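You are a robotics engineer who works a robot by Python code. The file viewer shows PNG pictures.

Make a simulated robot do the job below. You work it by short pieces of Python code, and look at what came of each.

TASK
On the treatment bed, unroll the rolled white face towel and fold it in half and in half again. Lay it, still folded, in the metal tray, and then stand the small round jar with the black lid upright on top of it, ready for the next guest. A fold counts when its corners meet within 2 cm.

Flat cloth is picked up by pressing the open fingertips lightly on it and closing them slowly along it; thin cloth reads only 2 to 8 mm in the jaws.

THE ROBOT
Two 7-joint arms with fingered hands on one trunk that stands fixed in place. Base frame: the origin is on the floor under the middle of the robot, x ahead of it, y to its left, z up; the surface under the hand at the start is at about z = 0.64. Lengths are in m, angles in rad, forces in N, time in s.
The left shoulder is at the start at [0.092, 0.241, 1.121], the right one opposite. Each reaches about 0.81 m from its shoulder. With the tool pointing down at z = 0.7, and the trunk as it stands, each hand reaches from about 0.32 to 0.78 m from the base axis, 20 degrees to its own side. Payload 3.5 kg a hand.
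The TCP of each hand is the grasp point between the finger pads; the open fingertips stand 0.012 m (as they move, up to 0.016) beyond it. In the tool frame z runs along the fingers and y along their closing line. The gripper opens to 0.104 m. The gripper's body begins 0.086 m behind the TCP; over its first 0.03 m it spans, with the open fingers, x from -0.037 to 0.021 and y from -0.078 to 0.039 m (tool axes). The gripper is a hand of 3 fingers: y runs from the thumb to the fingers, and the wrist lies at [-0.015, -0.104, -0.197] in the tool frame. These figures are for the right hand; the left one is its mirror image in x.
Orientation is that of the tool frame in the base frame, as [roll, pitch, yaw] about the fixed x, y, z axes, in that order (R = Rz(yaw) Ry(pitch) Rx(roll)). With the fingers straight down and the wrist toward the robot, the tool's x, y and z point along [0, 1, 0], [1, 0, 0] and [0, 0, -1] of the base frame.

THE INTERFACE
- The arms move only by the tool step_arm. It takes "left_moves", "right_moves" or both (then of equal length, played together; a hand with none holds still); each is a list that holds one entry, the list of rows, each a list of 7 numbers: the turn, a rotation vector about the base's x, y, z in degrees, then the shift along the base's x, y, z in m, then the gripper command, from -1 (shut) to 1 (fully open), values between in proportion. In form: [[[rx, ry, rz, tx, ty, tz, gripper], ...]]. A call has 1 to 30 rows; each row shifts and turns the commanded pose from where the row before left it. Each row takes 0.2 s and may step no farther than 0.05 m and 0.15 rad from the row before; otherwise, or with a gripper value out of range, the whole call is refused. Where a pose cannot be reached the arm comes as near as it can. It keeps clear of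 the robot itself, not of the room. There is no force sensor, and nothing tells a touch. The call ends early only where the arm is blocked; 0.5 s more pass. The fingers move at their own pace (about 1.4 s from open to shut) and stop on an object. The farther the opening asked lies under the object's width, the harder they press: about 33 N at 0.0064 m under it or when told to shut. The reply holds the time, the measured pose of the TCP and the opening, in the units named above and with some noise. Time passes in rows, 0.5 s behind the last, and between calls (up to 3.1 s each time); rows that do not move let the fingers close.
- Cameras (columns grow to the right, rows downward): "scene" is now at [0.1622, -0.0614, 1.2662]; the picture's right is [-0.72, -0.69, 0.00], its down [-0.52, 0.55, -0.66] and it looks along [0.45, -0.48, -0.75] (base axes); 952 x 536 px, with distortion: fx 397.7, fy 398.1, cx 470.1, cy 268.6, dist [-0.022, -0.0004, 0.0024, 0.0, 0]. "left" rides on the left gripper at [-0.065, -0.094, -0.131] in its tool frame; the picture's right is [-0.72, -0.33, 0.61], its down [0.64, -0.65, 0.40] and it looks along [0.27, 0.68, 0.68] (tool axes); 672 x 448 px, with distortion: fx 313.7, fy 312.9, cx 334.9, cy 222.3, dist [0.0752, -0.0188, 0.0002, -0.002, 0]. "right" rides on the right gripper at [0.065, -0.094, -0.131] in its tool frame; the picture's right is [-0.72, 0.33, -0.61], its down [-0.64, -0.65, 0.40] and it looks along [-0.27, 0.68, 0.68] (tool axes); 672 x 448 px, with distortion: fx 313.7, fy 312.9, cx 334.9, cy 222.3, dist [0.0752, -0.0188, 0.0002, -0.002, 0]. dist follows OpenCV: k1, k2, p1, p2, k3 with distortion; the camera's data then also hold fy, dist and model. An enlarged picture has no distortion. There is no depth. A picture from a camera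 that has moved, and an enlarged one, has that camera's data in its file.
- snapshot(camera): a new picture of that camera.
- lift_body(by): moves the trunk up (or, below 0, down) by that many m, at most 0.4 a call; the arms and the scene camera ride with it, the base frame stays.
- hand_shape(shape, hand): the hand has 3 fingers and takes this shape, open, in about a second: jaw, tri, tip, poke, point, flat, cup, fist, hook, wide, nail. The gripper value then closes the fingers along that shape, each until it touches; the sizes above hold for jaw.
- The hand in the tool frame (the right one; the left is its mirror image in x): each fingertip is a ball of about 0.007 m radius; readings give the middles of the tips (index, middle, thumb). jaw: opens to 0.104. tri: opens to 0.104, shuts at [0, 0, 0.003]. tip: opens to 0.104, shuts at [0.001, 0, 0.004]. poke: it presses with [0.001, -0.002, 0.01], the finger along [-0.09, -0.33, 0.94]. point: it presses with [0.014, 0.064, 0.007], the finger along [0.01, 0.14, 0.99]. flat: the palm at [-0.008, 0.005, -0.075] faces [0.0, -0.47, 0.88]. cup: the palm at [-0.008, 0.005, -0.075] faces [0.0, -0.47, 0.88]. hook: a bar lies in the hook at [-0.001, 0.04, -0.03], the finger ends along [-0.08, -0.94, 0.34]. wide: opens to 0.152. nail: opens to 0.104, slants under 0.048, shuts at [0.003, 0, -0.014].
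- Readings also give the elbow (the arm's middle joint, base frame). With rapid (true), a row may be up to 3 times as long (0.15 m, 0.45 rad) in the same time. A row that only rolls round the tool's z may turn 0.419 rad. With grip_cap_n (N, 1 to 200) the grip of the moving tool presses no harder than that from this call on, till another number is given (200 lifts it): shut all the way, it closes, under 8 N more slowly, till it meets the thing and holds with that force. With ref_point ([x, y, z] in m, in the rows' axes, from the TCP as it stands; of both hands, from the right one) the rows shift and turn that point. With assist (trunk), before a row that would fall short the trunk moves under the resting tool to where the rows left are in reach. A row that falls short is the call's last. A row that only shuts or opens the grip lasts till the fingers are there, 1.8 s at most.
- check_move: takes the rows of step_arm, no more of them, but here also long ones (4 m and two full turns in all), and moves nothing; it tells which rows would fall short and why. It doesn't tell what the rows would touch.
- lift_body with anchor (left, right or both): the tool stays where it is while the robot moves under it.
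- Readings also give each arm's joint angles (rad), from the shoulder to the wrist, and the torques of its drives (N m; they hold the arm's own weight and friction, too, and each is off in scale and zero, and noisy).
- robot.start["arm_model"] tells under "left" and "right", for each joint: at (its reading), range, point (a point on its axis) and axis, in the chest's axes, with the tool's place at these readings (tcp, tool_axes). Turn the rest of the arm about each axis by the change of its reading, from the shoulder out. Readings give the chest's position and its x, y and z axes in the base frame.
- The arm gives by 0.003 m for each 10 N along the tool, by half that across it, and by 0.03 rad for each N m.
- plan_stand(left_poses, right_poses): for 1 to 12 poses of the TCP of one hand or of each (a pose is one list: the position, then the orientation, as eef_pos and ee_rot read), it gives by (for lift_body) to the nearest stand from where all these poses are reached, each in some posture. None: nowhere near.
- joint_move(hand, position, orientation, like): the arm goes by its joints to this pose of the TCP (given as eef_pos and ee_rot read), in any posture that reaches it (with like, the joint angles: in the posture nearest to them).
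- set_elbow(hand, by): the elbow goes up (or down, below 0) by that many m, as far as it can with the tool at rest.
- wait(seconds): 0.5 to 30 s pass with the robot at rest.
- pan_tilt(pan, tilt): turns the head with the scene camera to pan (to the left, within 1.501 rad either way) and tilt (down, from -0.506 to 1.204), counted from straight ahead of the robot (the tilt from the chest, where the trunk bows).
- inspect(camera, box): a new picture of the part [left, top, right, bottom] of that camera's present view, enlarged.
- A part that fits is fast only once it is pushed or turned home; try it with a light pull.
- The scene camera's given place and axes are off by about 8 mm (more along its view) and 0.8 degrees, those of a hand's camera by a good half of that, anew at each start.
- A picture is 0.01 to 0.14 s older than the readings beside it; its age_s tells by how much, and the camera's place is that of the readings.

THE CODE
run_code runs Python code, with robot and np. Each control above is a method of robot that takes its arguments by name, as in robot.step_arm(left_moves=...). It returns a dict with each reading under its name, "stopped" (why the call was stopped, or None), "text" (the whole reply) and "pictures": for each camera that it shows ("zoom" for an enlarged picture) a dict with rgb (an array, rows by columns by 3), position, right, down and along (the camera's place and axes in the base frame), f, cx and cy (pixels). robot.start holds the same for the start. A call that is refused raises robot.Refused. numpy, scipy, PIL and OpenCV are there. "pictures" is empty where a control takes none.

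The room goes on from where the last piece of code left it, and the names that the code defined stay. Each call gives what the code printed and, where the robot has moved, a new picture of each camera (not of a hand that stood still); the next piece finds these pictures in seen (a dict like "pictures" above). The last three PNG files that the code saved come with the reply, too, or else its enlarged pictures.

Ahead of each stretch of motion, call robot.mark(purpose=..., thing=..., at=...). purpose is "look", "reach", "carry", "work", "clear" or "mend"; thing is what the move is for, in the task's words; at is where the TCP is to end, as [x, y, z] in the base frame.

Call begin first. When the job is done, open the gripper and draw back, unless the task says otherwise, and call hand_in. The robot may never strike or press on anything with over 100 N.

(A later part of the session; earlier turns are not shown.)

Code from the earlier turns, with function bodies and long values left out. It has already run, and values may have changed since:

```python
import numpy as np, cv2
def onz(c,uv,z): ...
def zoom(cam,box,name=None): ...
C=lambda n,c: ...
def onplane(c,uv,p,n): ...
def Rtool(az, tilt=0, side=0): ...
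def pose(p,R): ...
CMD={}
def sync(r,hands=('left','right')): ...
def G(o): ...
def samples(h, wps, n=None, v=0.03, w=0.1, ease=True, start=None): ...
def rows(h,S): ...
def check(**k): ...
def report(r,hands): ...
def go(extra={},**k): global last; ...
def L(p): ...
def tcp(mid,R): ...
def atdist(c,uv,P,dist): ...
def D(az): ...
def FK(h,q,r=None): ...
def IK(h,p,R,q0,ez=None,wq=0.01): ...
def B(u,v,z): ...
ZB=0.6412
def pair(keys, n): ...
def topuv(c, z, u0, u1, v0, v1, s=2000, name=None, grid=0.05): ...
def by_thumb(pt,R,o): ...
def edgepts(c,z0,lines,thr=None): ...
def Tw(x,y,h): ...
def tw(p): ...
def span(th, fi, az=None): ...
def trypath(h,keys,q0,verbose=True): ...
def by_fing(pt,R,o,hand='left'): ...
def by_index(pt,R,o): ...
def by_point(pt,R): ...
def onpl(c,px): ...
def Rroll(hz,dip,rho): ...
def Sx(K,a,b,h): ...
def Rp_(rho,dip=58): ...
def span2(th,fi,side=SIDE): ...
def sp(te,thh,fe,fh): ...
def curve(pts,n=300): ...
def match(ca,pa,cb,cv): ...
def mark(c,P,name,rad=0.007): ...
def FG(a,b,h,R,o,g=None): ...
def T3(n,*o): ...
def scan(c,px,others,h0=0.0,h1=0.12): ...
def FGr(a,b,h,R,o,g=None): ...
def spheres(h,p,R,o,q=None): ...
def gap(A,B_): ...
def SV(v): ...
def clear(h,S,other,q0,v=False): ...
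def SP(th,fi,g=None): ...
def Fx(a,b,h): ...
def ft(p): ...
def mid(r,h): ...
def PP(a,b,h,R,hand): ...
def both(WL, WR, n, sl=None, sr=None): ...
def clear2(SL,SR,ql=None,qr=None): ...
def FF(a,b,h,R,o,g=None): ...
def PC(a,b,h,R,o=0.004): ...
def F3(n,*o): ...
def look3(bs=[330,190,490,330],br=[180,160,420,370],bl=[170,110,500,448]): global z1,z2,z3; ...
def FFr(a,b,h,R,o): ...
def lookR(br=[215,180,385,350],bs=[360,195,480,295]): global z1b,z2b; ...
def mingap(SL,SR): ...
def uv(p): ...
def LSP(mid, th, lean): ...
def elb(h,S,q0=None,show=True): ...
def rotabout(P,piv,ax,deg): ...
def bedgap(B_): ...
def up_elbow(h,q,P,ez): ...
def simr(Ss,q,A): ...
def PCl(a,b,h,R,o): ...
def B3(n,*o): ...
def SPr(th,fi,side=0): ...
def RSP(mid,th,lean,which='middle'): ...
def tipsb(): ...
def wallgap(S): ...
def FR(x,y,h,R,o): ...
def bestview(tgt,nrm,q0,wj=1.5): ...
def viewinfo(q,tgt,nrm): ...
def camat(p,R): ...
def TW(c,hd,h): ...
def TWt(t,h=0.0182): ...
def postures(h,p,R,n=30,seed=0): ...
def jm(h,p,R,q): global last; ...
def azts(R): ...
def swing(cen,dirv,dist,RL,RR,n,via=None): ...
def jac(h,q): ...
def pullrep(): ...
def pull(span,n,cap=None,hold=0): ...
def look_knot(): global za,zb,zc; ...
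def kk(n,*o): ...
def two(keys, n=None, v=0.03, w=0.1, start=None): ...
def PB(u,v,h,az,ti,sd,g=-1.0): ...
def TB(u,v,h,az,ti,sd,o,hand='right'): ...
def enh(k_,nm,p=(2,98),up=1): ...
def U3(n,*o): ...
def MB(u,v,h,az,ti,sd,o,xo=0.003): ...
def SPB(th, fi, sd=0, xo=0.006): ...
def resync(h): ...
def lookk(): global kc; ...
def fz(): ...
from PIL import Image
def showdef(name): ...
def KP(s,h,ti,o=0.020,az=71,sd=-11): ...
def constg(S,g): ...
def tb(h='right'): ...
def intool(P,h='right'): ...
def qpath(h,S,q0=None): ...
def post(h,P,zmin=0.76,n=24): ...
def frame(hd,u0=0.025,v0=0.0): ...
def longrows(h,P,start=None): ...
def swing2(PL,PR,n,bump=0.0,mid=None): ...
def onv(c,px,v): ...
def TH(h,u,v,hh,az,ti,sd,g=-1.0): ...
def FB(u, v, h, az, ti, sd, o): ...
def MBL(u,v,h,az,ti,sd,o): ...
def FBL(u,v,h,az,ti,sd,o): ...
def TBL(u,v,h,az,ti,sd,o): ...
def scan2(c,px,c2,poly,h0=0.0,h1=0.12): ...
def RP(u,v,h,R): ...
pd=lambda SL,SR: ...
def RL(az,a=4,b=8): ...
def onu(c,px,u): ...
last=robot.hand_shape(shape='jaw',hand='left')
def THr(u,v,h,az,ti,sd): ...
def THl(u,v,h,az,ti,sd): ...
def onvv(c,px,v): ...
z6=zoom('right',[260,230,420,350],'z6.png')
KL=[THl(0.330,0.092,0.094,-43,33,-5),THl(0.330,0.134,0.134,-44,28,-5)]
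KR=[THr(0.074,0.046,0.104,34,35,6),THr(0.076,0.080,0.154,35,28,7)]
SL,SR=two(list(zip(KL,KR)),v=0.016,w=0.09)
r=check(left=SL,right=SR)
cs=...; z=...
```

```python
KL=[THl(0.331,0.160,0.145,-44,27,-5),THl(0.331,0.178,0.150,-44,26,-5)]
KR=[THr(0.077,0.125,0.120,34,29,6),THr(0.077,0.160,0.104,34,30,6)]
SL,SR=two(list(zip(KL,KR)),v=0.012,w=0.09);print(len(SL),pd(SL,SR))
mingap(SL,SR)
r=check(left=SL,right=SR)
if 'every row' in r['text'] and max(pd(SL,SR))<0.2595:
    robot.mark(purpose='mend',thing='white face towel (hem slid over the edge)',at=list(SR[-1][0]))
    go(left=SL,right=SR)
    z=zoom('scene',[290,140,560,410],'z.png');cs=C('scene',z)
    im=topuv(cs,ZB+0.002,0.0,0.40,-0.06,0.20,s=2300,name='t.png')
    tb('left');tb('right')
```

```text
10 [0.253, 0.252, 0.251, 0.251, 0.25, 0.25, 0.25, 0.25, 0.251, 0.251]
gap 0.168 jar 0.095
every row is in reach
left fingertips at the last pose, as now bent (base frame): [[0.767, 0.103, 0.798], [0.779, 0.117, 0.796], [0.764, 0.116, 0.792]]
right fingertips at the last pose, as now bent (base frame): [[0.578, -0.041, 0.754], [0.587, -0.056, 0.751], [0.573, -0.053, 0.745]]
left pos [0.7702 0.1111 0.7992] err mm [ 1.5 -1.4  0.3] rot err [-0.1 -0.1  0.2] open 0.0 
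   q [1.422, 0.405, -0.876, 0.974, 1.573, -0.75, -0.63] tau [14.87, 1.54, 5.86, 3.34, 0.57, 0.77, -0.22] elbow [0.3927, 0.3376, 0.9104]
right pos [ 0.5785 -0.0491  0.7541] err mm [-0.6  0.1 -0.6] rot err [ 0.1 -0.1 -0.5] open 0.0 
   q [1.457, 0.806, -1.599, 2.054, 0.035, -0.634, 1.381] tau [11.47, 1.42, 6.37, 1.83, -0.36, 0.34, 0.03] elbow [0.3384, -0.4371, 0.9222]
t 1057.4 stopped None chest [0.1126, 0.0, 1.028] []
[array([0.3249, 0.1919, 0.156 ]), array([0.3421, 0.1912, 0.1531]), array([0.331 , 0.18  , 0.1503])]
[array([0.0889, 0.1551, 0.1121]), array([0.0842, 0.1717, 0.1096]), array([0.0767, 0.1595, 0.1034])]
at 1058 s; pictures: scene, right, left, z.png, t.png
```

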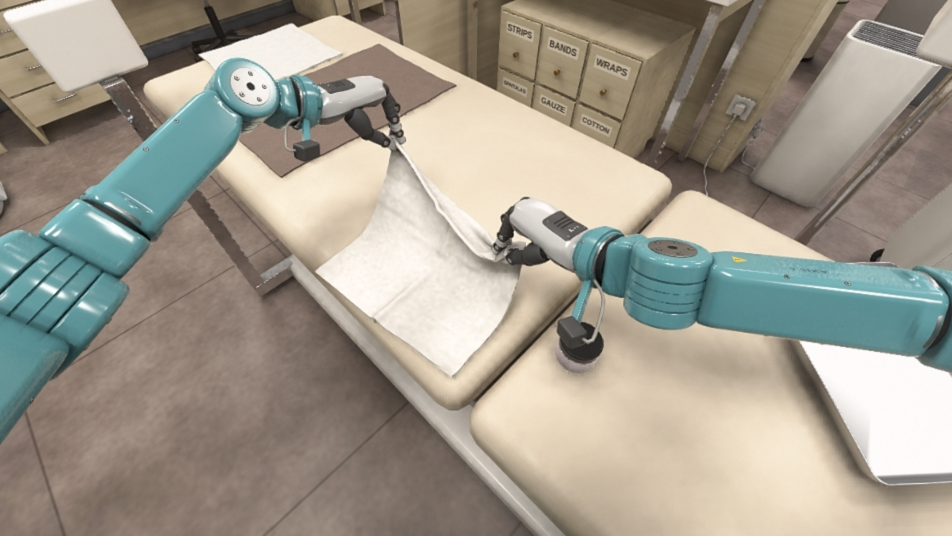

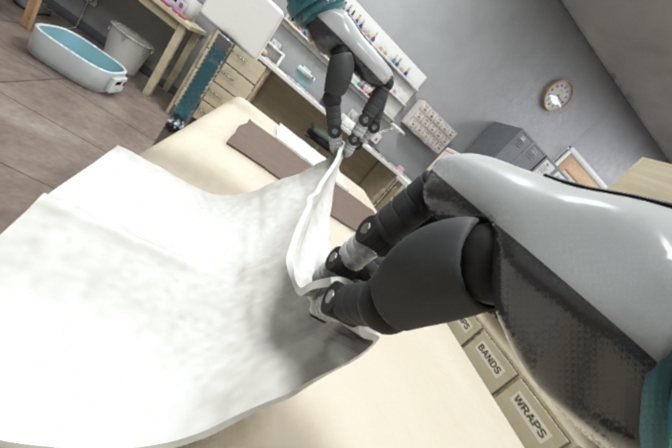

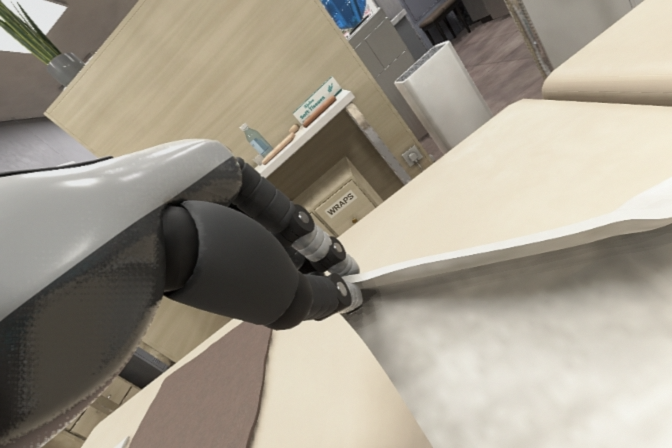

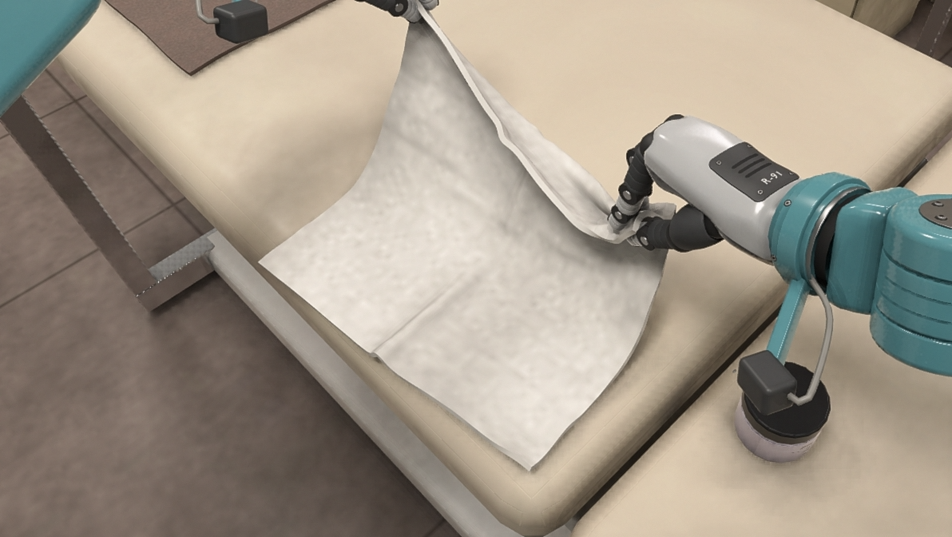

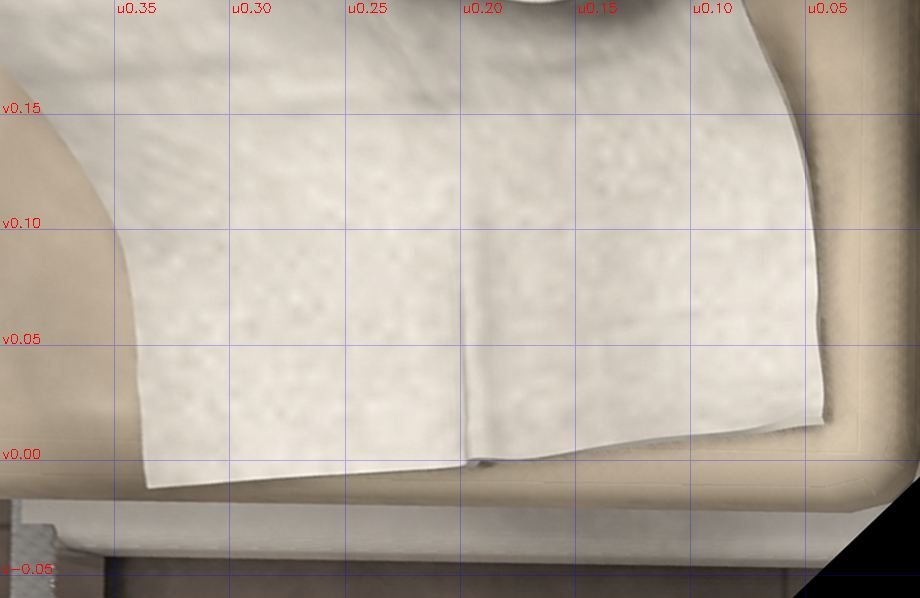

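```python
r=robot.snapshot(camera='scene'); Image.fromarray(r['pictures']['scene']['rgb']).save('s.png')
zs=zoom('scene',[270,150,560,440],'zs.png')
print(r['text'][:1500])
print(tb('right'),tb('left'))
```

```text
taken
[array([0.0889, 0.1551, 0.1121]), array([0.0842, 0.1717, 0.1096]), array([0.0767, 0.1595, 0.1034])]
[array([0.3249, 0.1919, 0.156 ]), array([0.3421, 0.1912, 0.1531]), array([0.331 , 0.18  , 0.1503])]
None None
at 1058 s; pictures: s.png, zs.png
```

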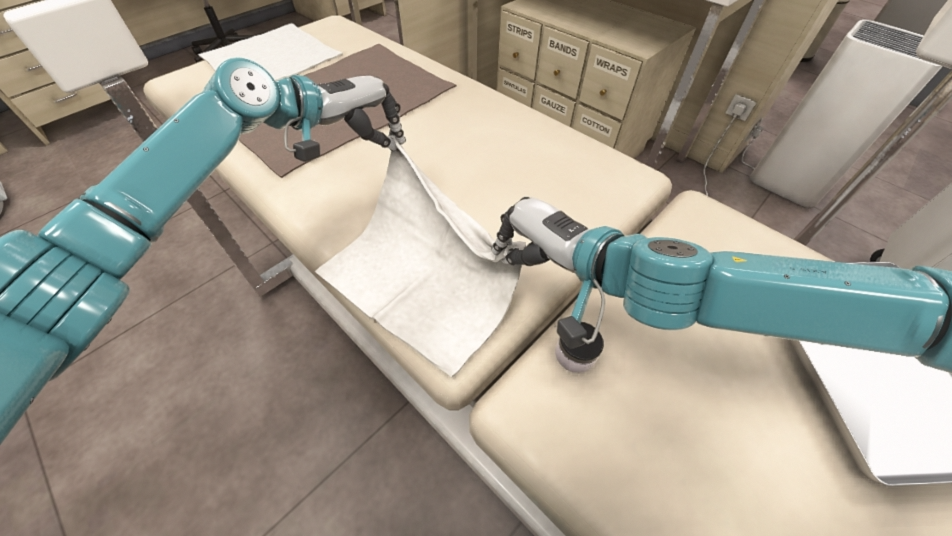

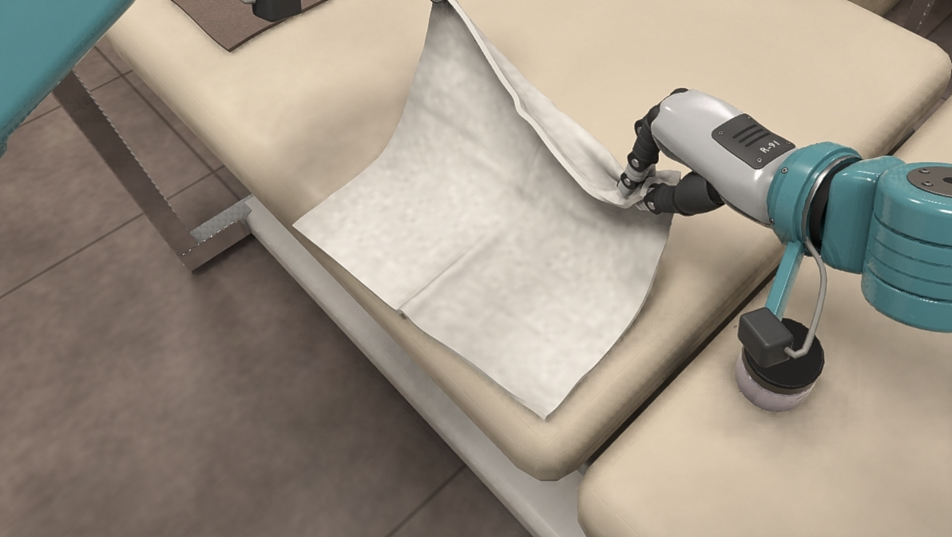

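```python
r1=robot.snapshot(camera='right')['pictures']['right']; Image.fromarray(r1['rgb']).save('r.png')
l1=robot.snapshot(camera='left')['pictures']['left']; Image.fromarray(l1['rgb']).save('l.png')
zs2=zoom('scene',[440,200,560,290],'zs2.png')
print(last['text'])
```

```text
clock: 1057.4
left_eef_pos: [0.7702, 0.1111, 0.7992]
left_ee_rot: [2.684, 0.078, 0.768]
left_opening: 0.0
left_shape: jaw
left_fingertips: [[-0.0062, 0.003, 0.0042], [0.0111, 0.0011, 0.0051], [-0.0001, -0.0102, 0.0036]]
left_joint angles: [1.422, 0.405, -0.876, 0.974, 1.573, -0.75, -0.63]
left_joint torques: [14.87, 1.54, 5.86, 3.34, 0.57, 0.77, -0.22]
left_elbow: [0.3927, 0.3376, 0.9104]
right_eef_pos: [0.5785, -0.0491, 0.7541]
right_ee_rot: [2.613, -0.09, 2.208]
right_opening: 0.0
right_shape: jaw
right_fingertips: [[0.0067, 0.0034, 0.0036], [-0.0106, 0.0013, 0.0035], [-0.0004, -0.0104, 0.0049]]
right_joint angles: [1.457, 0.806, -1.599, 2.054, 0.035, -0.634, 1.381]
right_joint torques: [11.47, 1.42, 6.37, 1.83, -0.36, 0.34, 0.03]
right_elbow: [0.3384, -0.4371, 0.9222]
left joints allow a turn about the tool's z of: [0.349, -0.175]
right joints allow a turn about the tool's z of: [2.269, -5.411]
trunk travel left (down, up): [-0.122, 0.632]
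chest position: [0.1126, 0.0, 1.028]
chest axes: [[0.95, 0.0, -0.3121], [0.0, 1.0, 0.0], [0.3121, 0.0, 0.95]]
head pan, tilt: [0.0, 0.918]
at 1058 s; pictures: r.png, l.png, zs2.png
```

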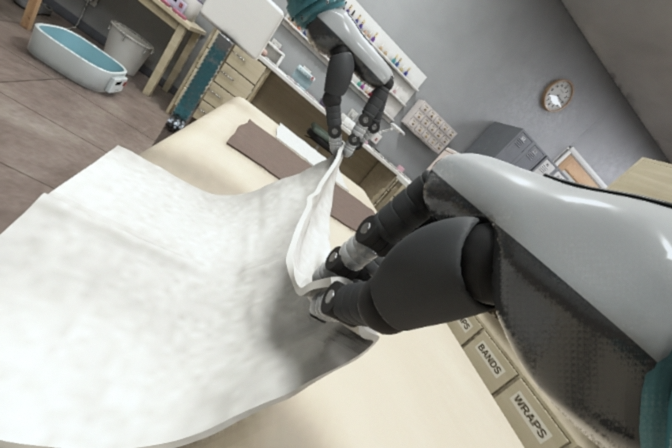

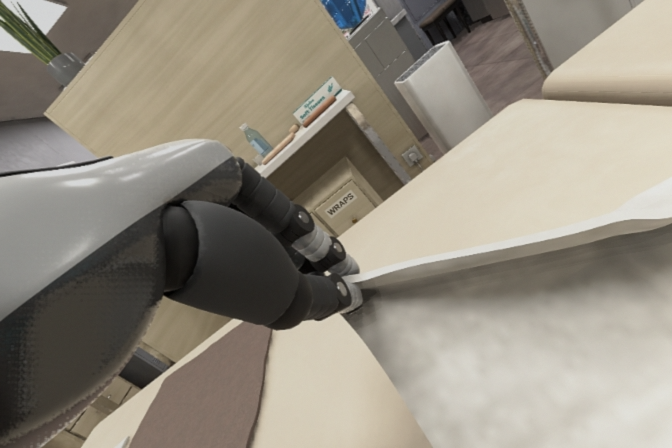

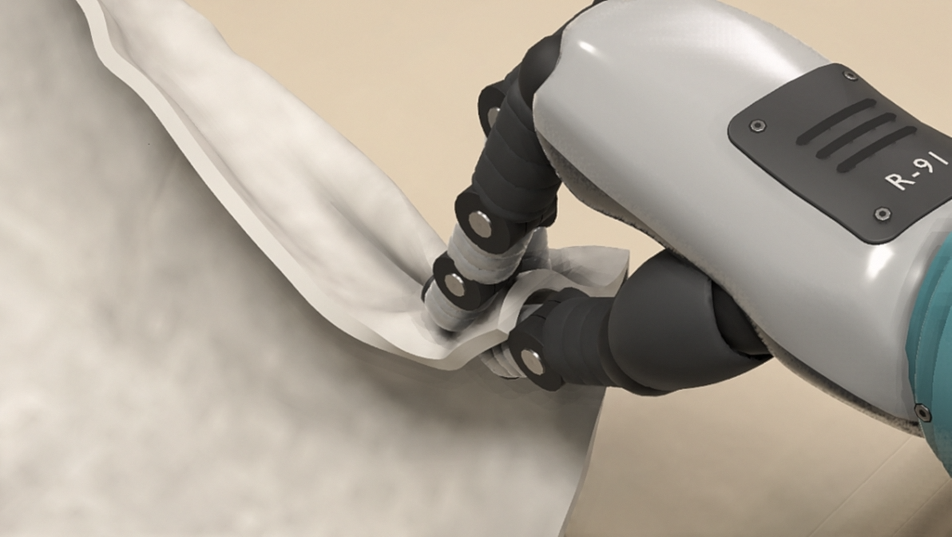

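```python
K2_=np.array([0.042,0.017]);K1_=np.array([0.336,-0.012])
ea_=(K1_-K2_)/np.linalg.norm(K1_-K2_);eb_=np.array([-ea_[1],ea_[0]])
def RH(a,b,h,az,ti,sd): p=K2_+a*ea_+b*eb_; return THr(p[0],p[1],h,az,ti,sd)
def LH(a,b,h,az,ti,sd): p=K1_+a*ea_+b*eb_; return THl(p[0],p[1],h,az,ti,sd)
KL=[LH(-0.022,0.165,0.150,-44,28,-5),LH(-0.021,0.146,0.132,-44,31,-5),LH(-0.020,0.119,0.102,-44,34,-5)]
KR=[RH(0.019,0.115,0.134,34,31,6),RH(0.019,0.084,0.136,34,33,6),RH(0.019,0.048,0.102,34,36,6)]
KL2=[LH(-0.019,0.071,0.053,-44,40,-5)];KR2=[RH(0.017,0.018,0.053,34,41,6)]
SL,SR=two(list(zip(KL+KL2,KR+KR2)),v=0.014,w=0.08)
print(len(SL),pd(SL,SR))
r=check(left=SL,right=SR)
print(qpath('right',SR)[1:],qpath('left',SL)[1:]);mingap(SL,SR)
print(CMD['left'][2],CMD['right'][2])
```

```text
17 [0.251, 0.251, 0.251, 0.252, 0.253, 0.254, 0.256, 0.257, 0.259, 0.259, 0.26, 0.259, 0.259, 0.259, 0.259, 0.258, 0.258]
every row is in reach
left fingertips at the last pose, as now bent (base frame): [[0.677, 0.181, 0.704], [0.689, 0.194, 0.702], [0.674, 0.193, 0.695]]
right fingertips at the last pose, as now bent (base frame): [[0.474, 0.035, 0.705], [0.484, 0.02, 0.702], [0.47, 0.024, 0.694]]
(np.float64(4.77144046716764e-07), np.float64(0.8276710292095569)) (np.float64(6.702955527521141e-07), np.float64(0.8113530029094528))
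gap 0.187 jar 0.093
-1.0 -1.0
at 1058 s; pictures: scene
```

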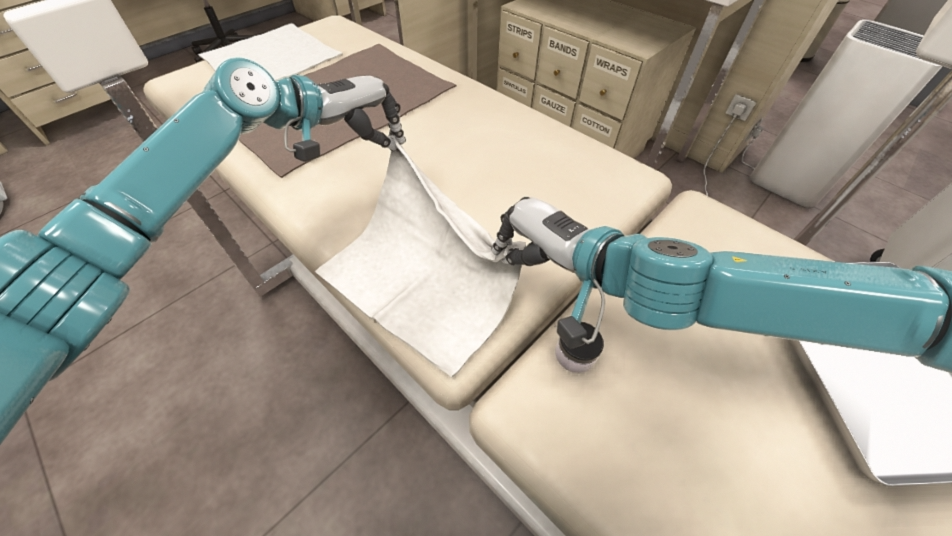

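```python
SL,SR=two(list(zip(KL,KR)),v=0.014,w=0.08)
robot.mark(purpose='work',thing='white face towel (first fold)',at=list(map(float,SR[-1][0])))
r=go(left=SL,right=SR,extra=dict(grip_cap_n=8))
tb('right');tb('left')
zs=C('scene',zoom('scene',[270,150,560,440],'zs.png'))
```

```text
left pos [0.7161 0.157  0.7525] err mm [ 0.5 -2.3  0.6] rot err [-0.1  0.2 -0. ] open 0.0 
   q [1.1, 0.6, -0.723, 1.271, 1.717, -0.627, -0.824] tau [12.98, 3.07, 5.96, 3.57, 0.5, 0.73, -0.23] elbow [0.3295, 0.395, 0.855]
right pos [0.4996 0.0101 0.7525] err mm [-0.9  0.6 -0.8] rot err [ 0.   0.1 -0.2] open 0.0 
   q [1.267, 0.684, -1.613, 2.25, -0.304, -0.932, 1.473] tau [10.11, 0.21, 5.0, 3.03, -0.55, 0.1, 0.0] elbow [0.3364, -0.4095, 0.8729]
t 1060.3 stopped None chest [0.1127, 0.0001, 1.0279] []
[array([0.0766, 0.0572, 0.111 ]), array([0.0723, 0.0739, 0.1083]), array([0.0654, 0.0618, 0.1012])]
[array([0.3203, 0.1213, 0.11  ]), array([0.3375, 0.1211, 0.1069]), array([0.3264, 0.1103, 0.1026])]
at 1061 s; pictures: scene, right, left, zs.png
```

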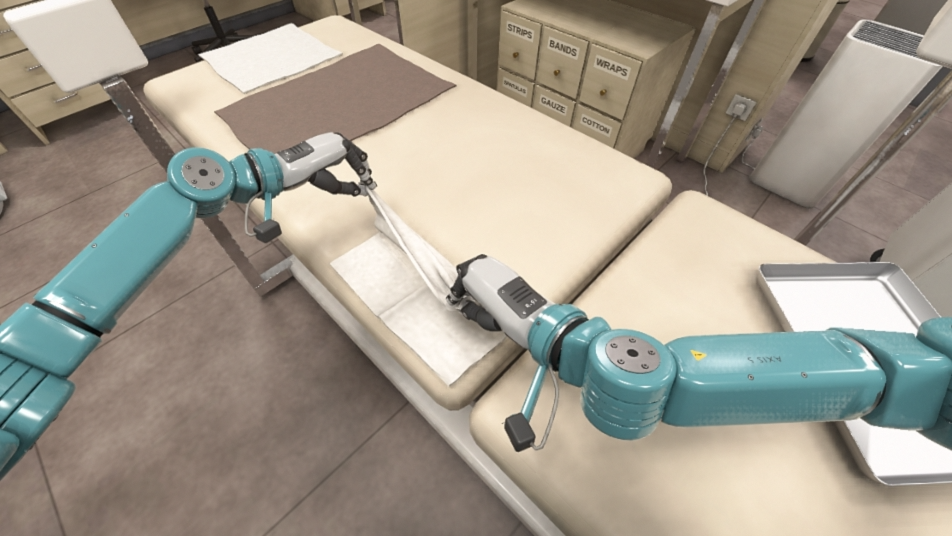

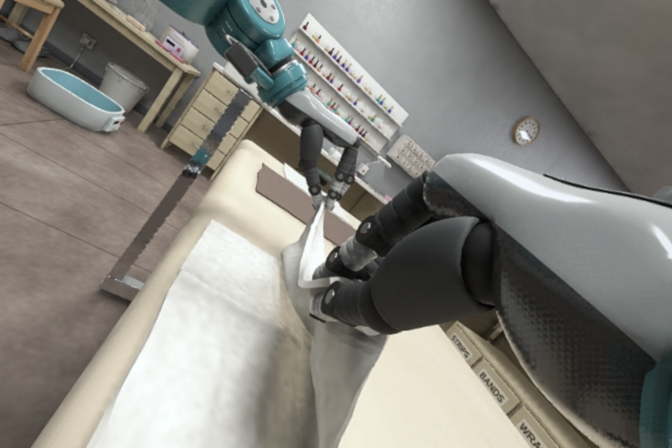

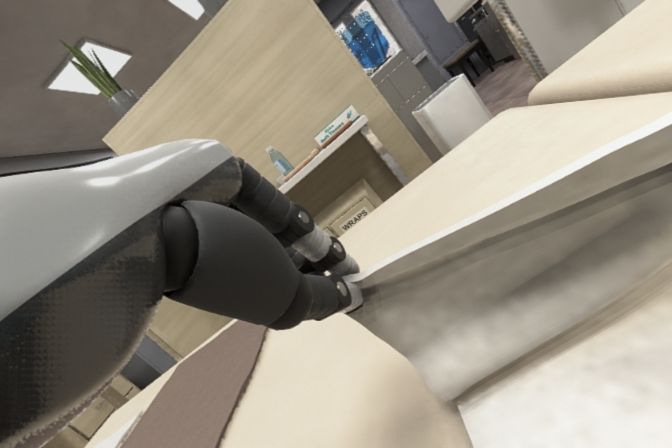

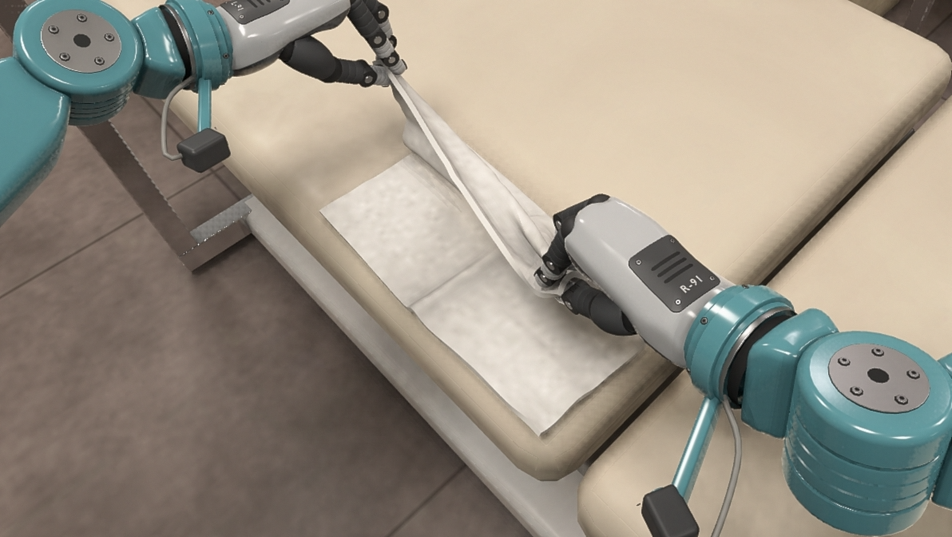

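```python
for nm_,px in dict(K1=(320,210),mid=(410,308),K2=(540,436),Lcre=(413,153),Redge=(640,350)).items():
    print(nm_,uv(onz(zs,px,ZB+0.004)).round(4))
zl=C('left',zoom('left',[300,200,672,448],'zl.png'))
zr=C('right',zoom('right',[100,150,500,448],'zr.png'))
zs2=C('scene',zoom('scene',[340,170,480,290],'zs2.png'))
```

```text
K1 [0.3297 0.0147 0.004 ]
mid [0.189  0.0065 0.004 ]
K2 [0.034  0.0042 0.004 ]
Lcre [0.3238 0.1173 0.004 ]
Redge [0.0264 0.1081 0.004 ]
at 1061 s; pictures: zl.png, zr.png, zs2.png
```

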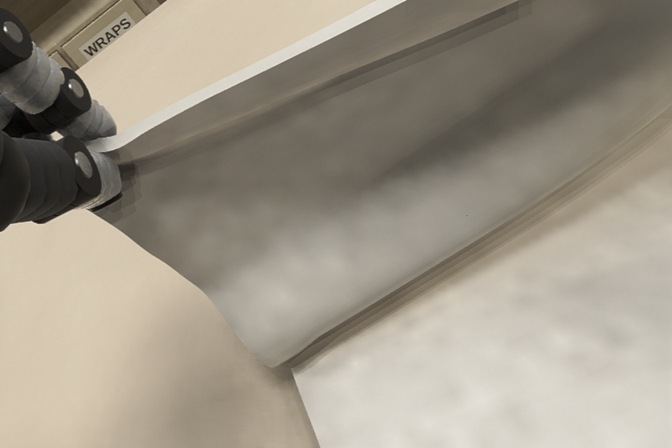

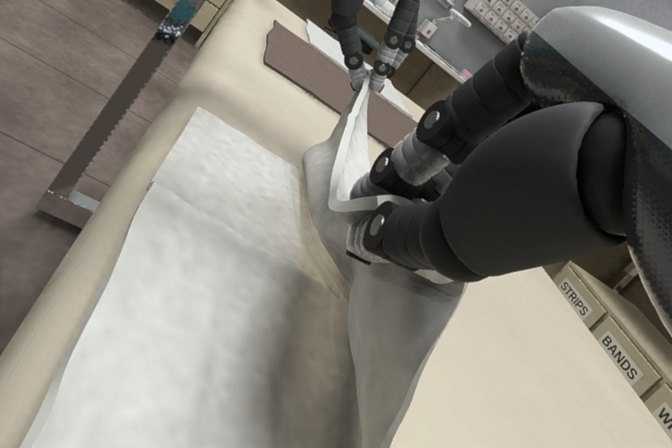

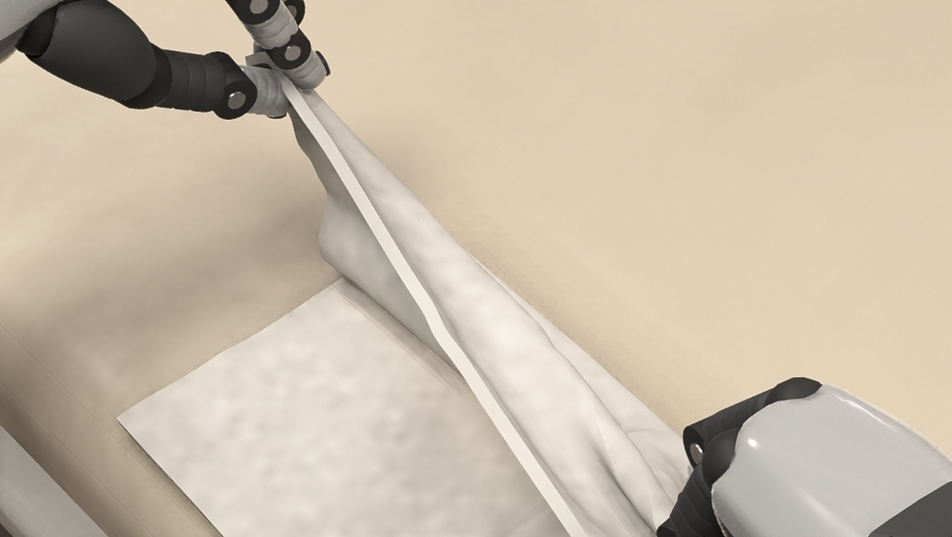

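```python
polyL=[(293,372),(275,366),(245,335),(207,290),(150,250),(92,210)]
for px in [(345,277),(322,255),(320,235),(326,195),(300,145),(290,112)]:
    print(px,scan2(zs2,px,zl,polyL,0,0.11), uv(onu(zs2,px,0.325)).round(4))
for px in polyL: print(px,uv(onu(zl,px,0.325)).round(4))
for px in [(198,107),(303,160),(305,152),(330,135),(350,100)]: print(px,uv(onu(zr,px,0.325)).round(4))
print(uv(np.array(zl['position'])),uv(np.array(zr['position'])),uv(np.array(zs2['position'])))
```

```text
(345, 277) (array([0.3277, 0.12  , 0.    ]), np.float64(0.1)) [0.325  0.1185 0.0031]
(322, 255) (array([0.3276, 0.1126, 0.0185]), np.float64(0.3)) [0.325  0.1113 0.0214]
(320, 235) (array([0.3286, 0.1146, 0.0275]), np.float64(0.4)) [0.325  0.1127 0.0315]
(326, 195) (array([0.3308, 0.1227, 0.042 ]), np.float64(0.2)) [0.325  0.1196 0.0481]
(300, 145) (array([0.3343, 0.1193, 0.068 ]), np.float64(0.7)) [0.325  0.1144 0.0773]
(290, 112) (array([0.3381, 0.1209, 0.081 ]), np.float64(0.6)) [0.325  0.114  0.0936]
(293, 372) [0.325  0.1146 0.0042]
(275, 366) [0.325  0.1055 0.0192]
(245, 335) [0.325  0.1045 0.0354]
(207, 290) [0.325  0.1067 0.0538]
(150, 250) [0.325  0.0946 0.0832]
(92, 210) [0.325  0.0842 0.1076]
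(198, 107) [0.325  0.0141 0.0062]
(303, 160) [0.325  0.1159 0.0142]
(305, 152) [0.325  0.1126 0.0218]
(330, 135) [0.325  0.121  0.0482]
(350, 100) [0.325  0.1149 0.0855]
[ 0.2743 -0.0393  0.1694] [-0.075  -0.024   0.1702] [-0.1244 -0.1219  0.5271]
at 1061 s; pictures: none, as the robot has not moved
```

```python
r1=C('right',robot.snapshot(camera='right')['pictures']['right'])
for px in [(318,447),(314,400),(311,360),(310,330),(290,290)]:
    print(px,uv(onz(r1,px,ZB+0.005)).round(4),uv(onz(r1,px,ZB+0.015)).round(4))
for px in [(388,338),(372,365),(352,410),(346,447)]:
    print('edge',px,uv(onu(r1,px,0.035)).round(4),uv(onu(r1,px,0.05)).round(4))
zr=C('right',zoom('right',[220,270,460,448],'zr.png'))
zs2=C('scene',zoom('scene',[420,250,550,390],'zs2.png'))
```

```text
(318, 447) [0.0743 0.1395 0.005 ] [0.0652 0.1296 0.015 ]
(314, 400) [0.1117 0.1427 0.005 ] [0.1004 0.1326 0.015 ]
(311, 360) [0.1555 0.147  0.005 ] [0.1415 0.1367 0.015 ]
(310, 330) [0.2006 0.1534 0.005 ] [0.1839 0.1426 0.015 ]
(290, 290) [0.2604 0.1316 0.005 ] [0.2401 0.1222 0.015 ]
edge (388, 338) [0.035  0.0821 0.1192] [0.05   0.0966 0.1123]
edge (372, 365) [0.035  0.0862 0.1031] [0.05   0.1012 0.0939]
edge (352, 410) [0.035  0.0964 0.0761] [0.05   0.1129 0.0633]
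edge (346, 447) [0.035  0.111  0.0544] [0.05   0.1294 0.0386]
at 1061 s; pictures: zr.png, zs2.png
```

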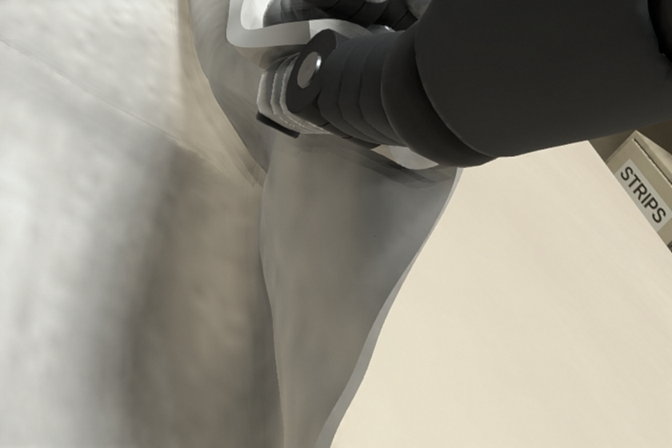

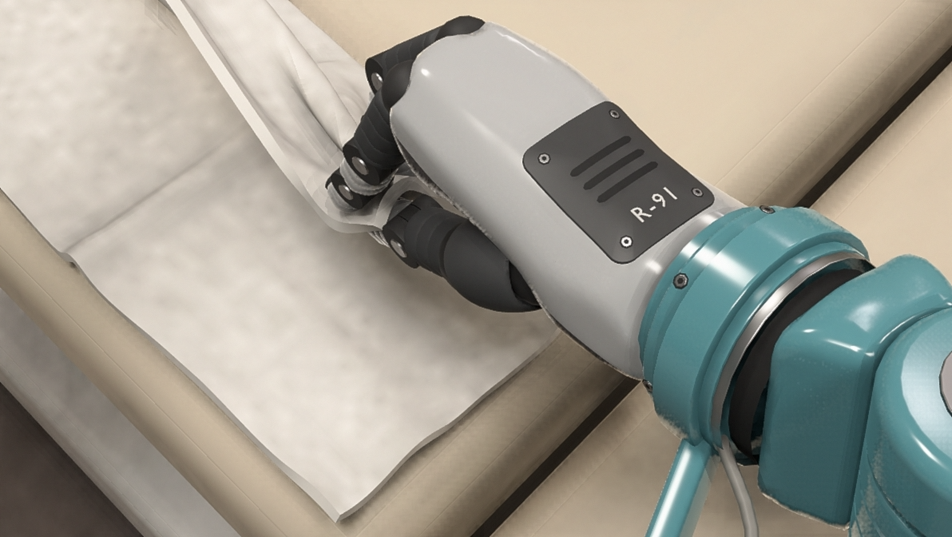

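```python
pics={k:v for k,v in list(globals().items()) if isinstance(v,dict) and 'rgb' in v}
print(len(pics),list(pics))
import os,glob
print(sorted([(round(os.path.getmtime(f)),f) for f in glob.glob('*.png')]))
```

```text
115 ['z', 'za', 'zb', 'zc', 'zd', 'z1', 'z2', 'zl', 'zs', 's', 'zs_', 'zl_', 'zb_', 'za_', 'cs', 'sc', 'n2', 'n3', 'n4', 'n5', 'n6', 'n1_', 'n2_', 'n3_', 'n5_', 'c_', 'a2', 'c2', 'a2_', 's2', 'l2', 's2_', 'l2_', 'zr', 'zl2', 'zs2', 'ss', 'a3', 'kl', 'l3', 'b2', 'b2_', 'c2_', 'z_', 'll', 'Sp', 'zr2', 'Rq_', 'Lq_', 'Sq_', 'z3', 'zr1', 'cl', 'cr', 'zr3', 'zl3', 'zs3', 'cr3', 'cl3', 'cs3', 'zl4', 'zr4', 'cS', 'cl0', 'zs4', 'z2b', 'z1b', 'z3b', 'z1c', 'z2c', 'zk', 'zk2', 'co', 'zA', 'zk1', 'zu', 'zKa', 'zKb', 's_', 'now_', 'zt', 'k_', 'z2f', 'cn', 'cr_', 'c578', 'cf', 'ca', 'cb', 'zkc', 'zk2c', 'ka', 'kb', 'kc', 'sc0', 'kb2', 'ka2', 'zb2', 'zb3', 'ze', 'z4', 'l', 'r_', 'z5', 'cs5', 'z6', 'cs6', 'z7', 'cr6', 'cs7', 'cr7', 'cs5b', 'cl4', 'r1', 'l1']
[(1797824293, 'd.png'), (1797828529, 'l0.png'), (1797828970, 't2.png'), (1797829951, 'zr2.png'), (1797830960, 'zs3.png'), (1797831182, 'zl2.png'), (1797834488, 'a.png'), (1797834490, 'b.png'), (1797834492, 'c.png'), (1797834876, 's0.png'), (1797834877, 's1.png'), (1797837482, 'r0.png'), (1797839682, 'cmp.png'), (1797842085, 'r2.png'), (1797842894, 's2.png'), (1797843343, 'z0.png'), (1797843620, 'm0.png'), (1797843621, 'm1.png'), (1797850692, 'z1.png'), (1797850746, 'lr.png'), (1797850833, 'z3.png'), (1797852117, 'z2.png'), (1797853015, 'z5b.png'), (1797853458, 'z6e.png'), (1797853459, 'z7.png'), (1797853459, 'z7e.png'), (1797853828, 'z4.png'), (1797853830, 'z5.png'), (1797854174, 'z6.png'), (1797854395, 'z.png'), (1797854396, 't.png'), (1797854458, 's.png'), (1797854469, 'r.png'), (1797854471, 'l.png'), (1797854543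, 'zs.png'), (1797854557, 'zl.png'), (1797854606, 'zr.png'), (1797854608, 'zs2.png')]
at 1061 s; pictures: none, as the robot has not moved
```

```python
ks_=list(pics)[55:]
def sheet(keys,name,w=300,h=180,nc=6):
    nr=int(np.ceil(len(keys)/nc));im=np.zeros((nr*h,nc*w,3),np.uint8)
    for i,k in enumerate(keys):
        a=cv2.resize(np.asarray(pics[k]['rgb']),(w,h),interpolation=cv2.INTER_AREA);cv2.putText(a,k,(3,16),0,0.6,(255,0,0),2)
        im[(i//nc)*h:(i//nc+1)*h,(i%nc)*w:(i%nc+1)*w]=a
    Image.fromarray(im).save(name)
sheet(ks_[:30],'sh1.png');sheet(ks_[30:],'sh2.png')
```

```text
at 1061 s; pictures: sh1.png, sh2.png
```

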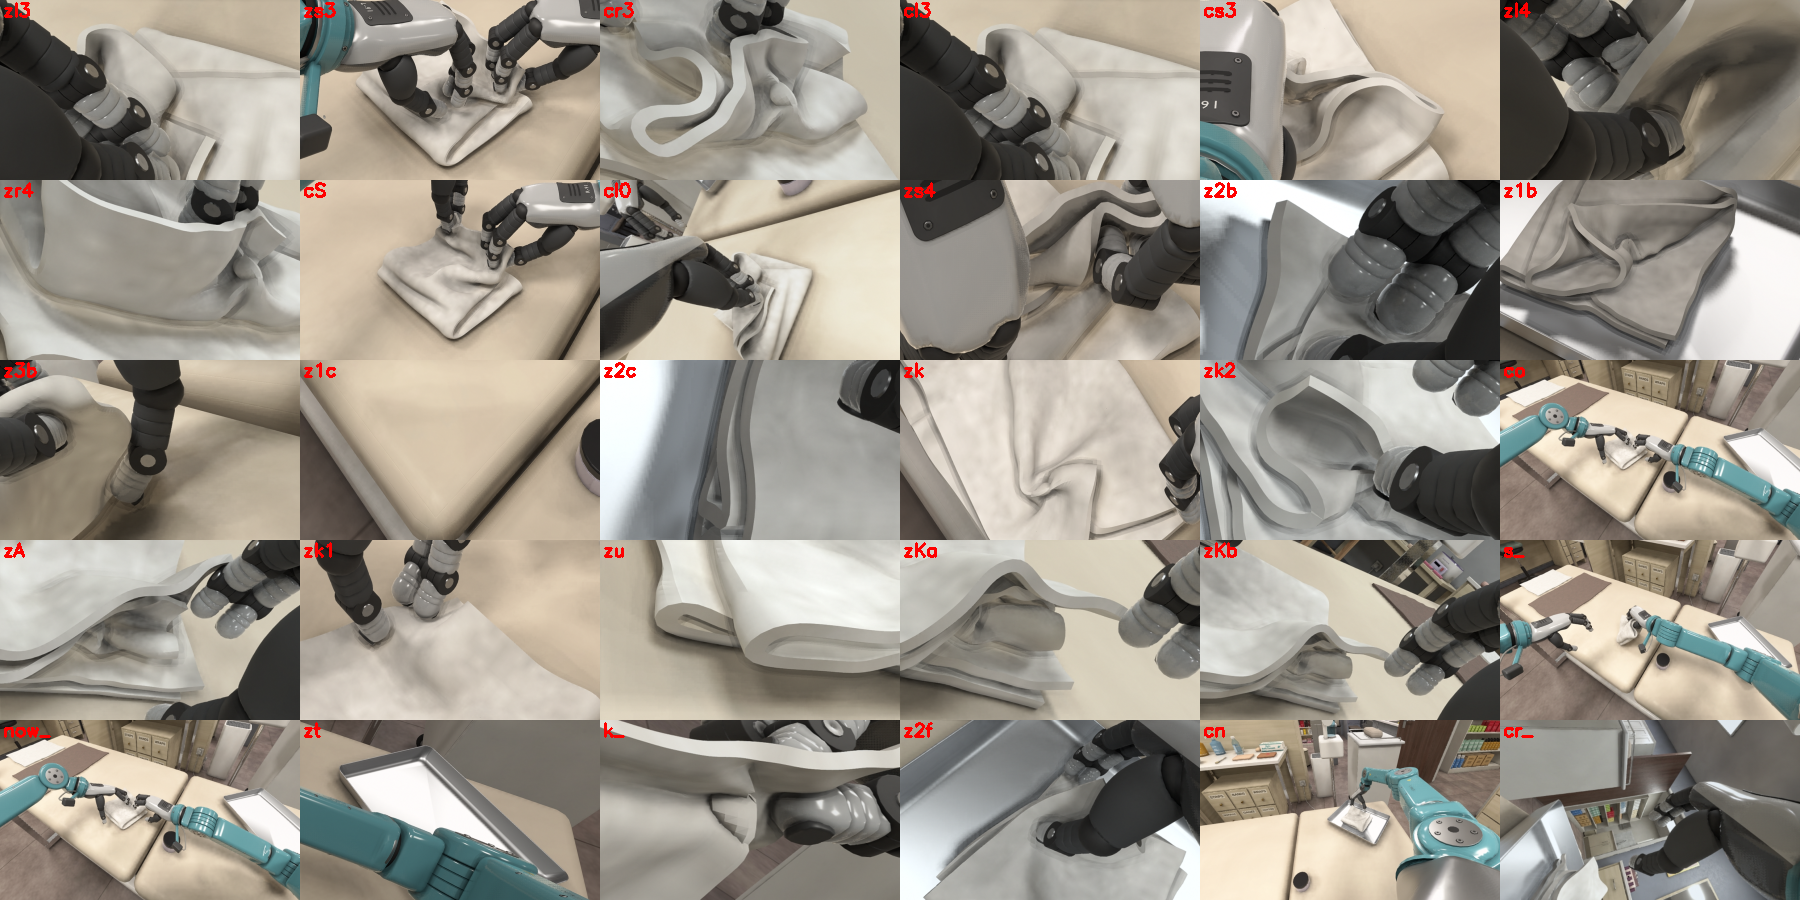

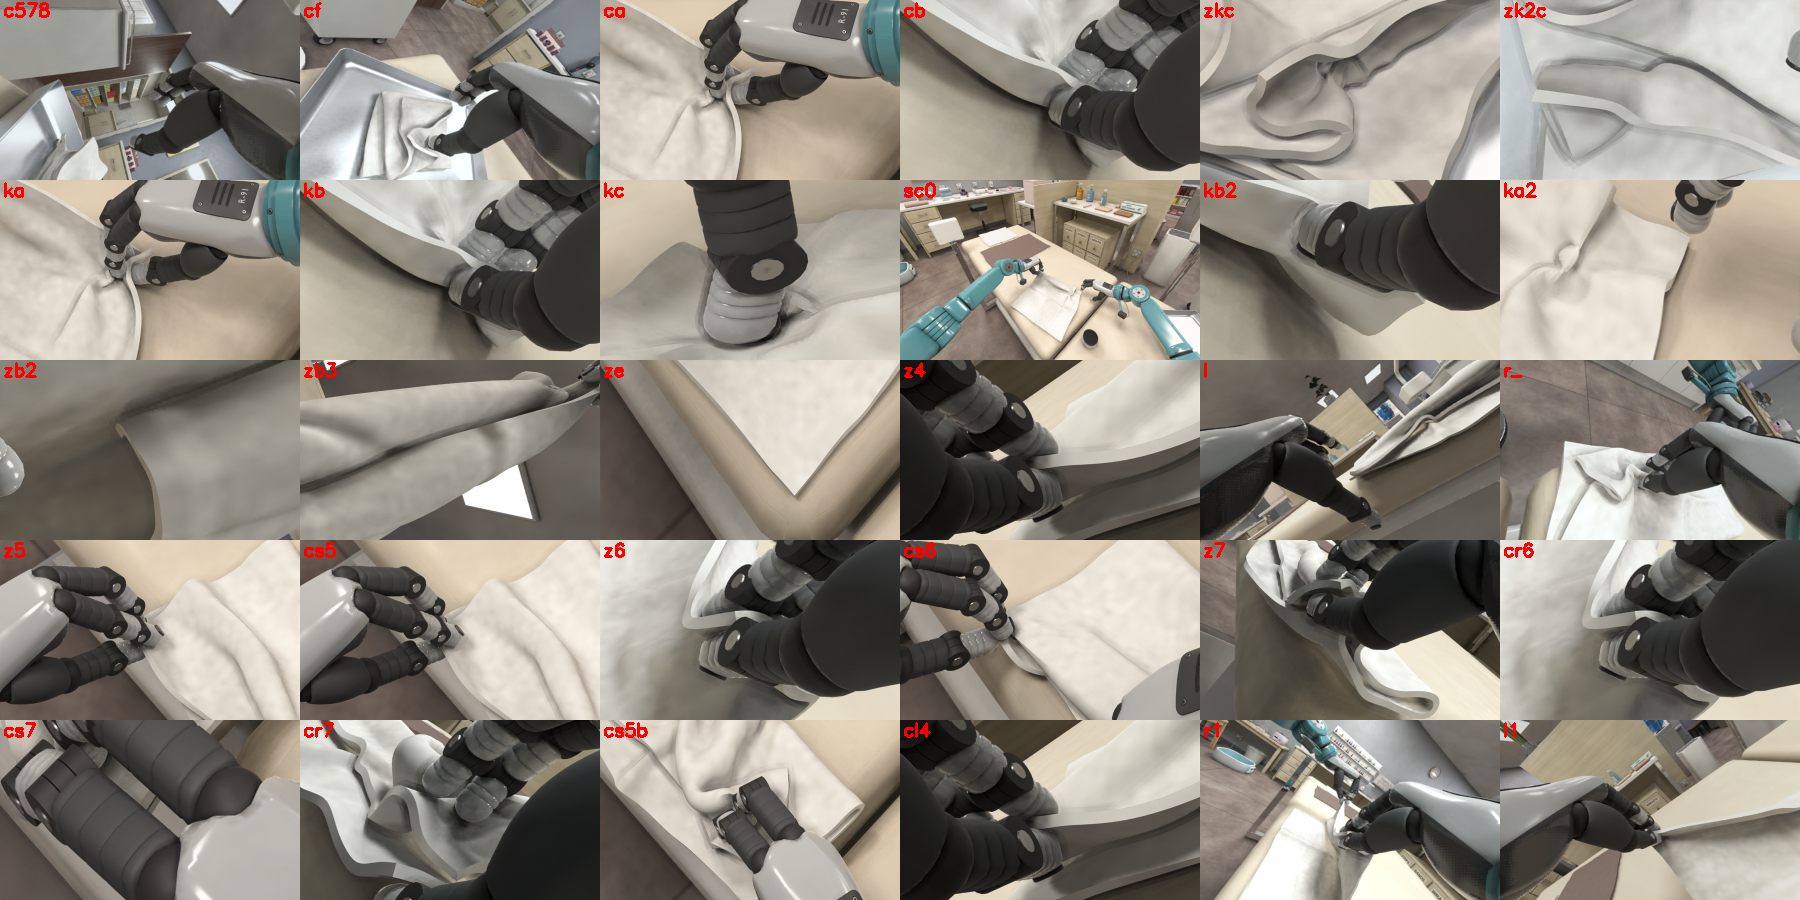

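```python
sheet(['zk','ka2','zkc','k_'],'sh1.png',w=900,h=520,nc=2)
sheet(['cr3','zr4','zb3','zA'],'sh2.png',w=900,h=560,nc=2)
Image.fromarray(pics['sc0']['rgb']).save('sh3.png')
```

```text
at 1061 s; pictures: sh1.png, sh2.png, sh3.png
```

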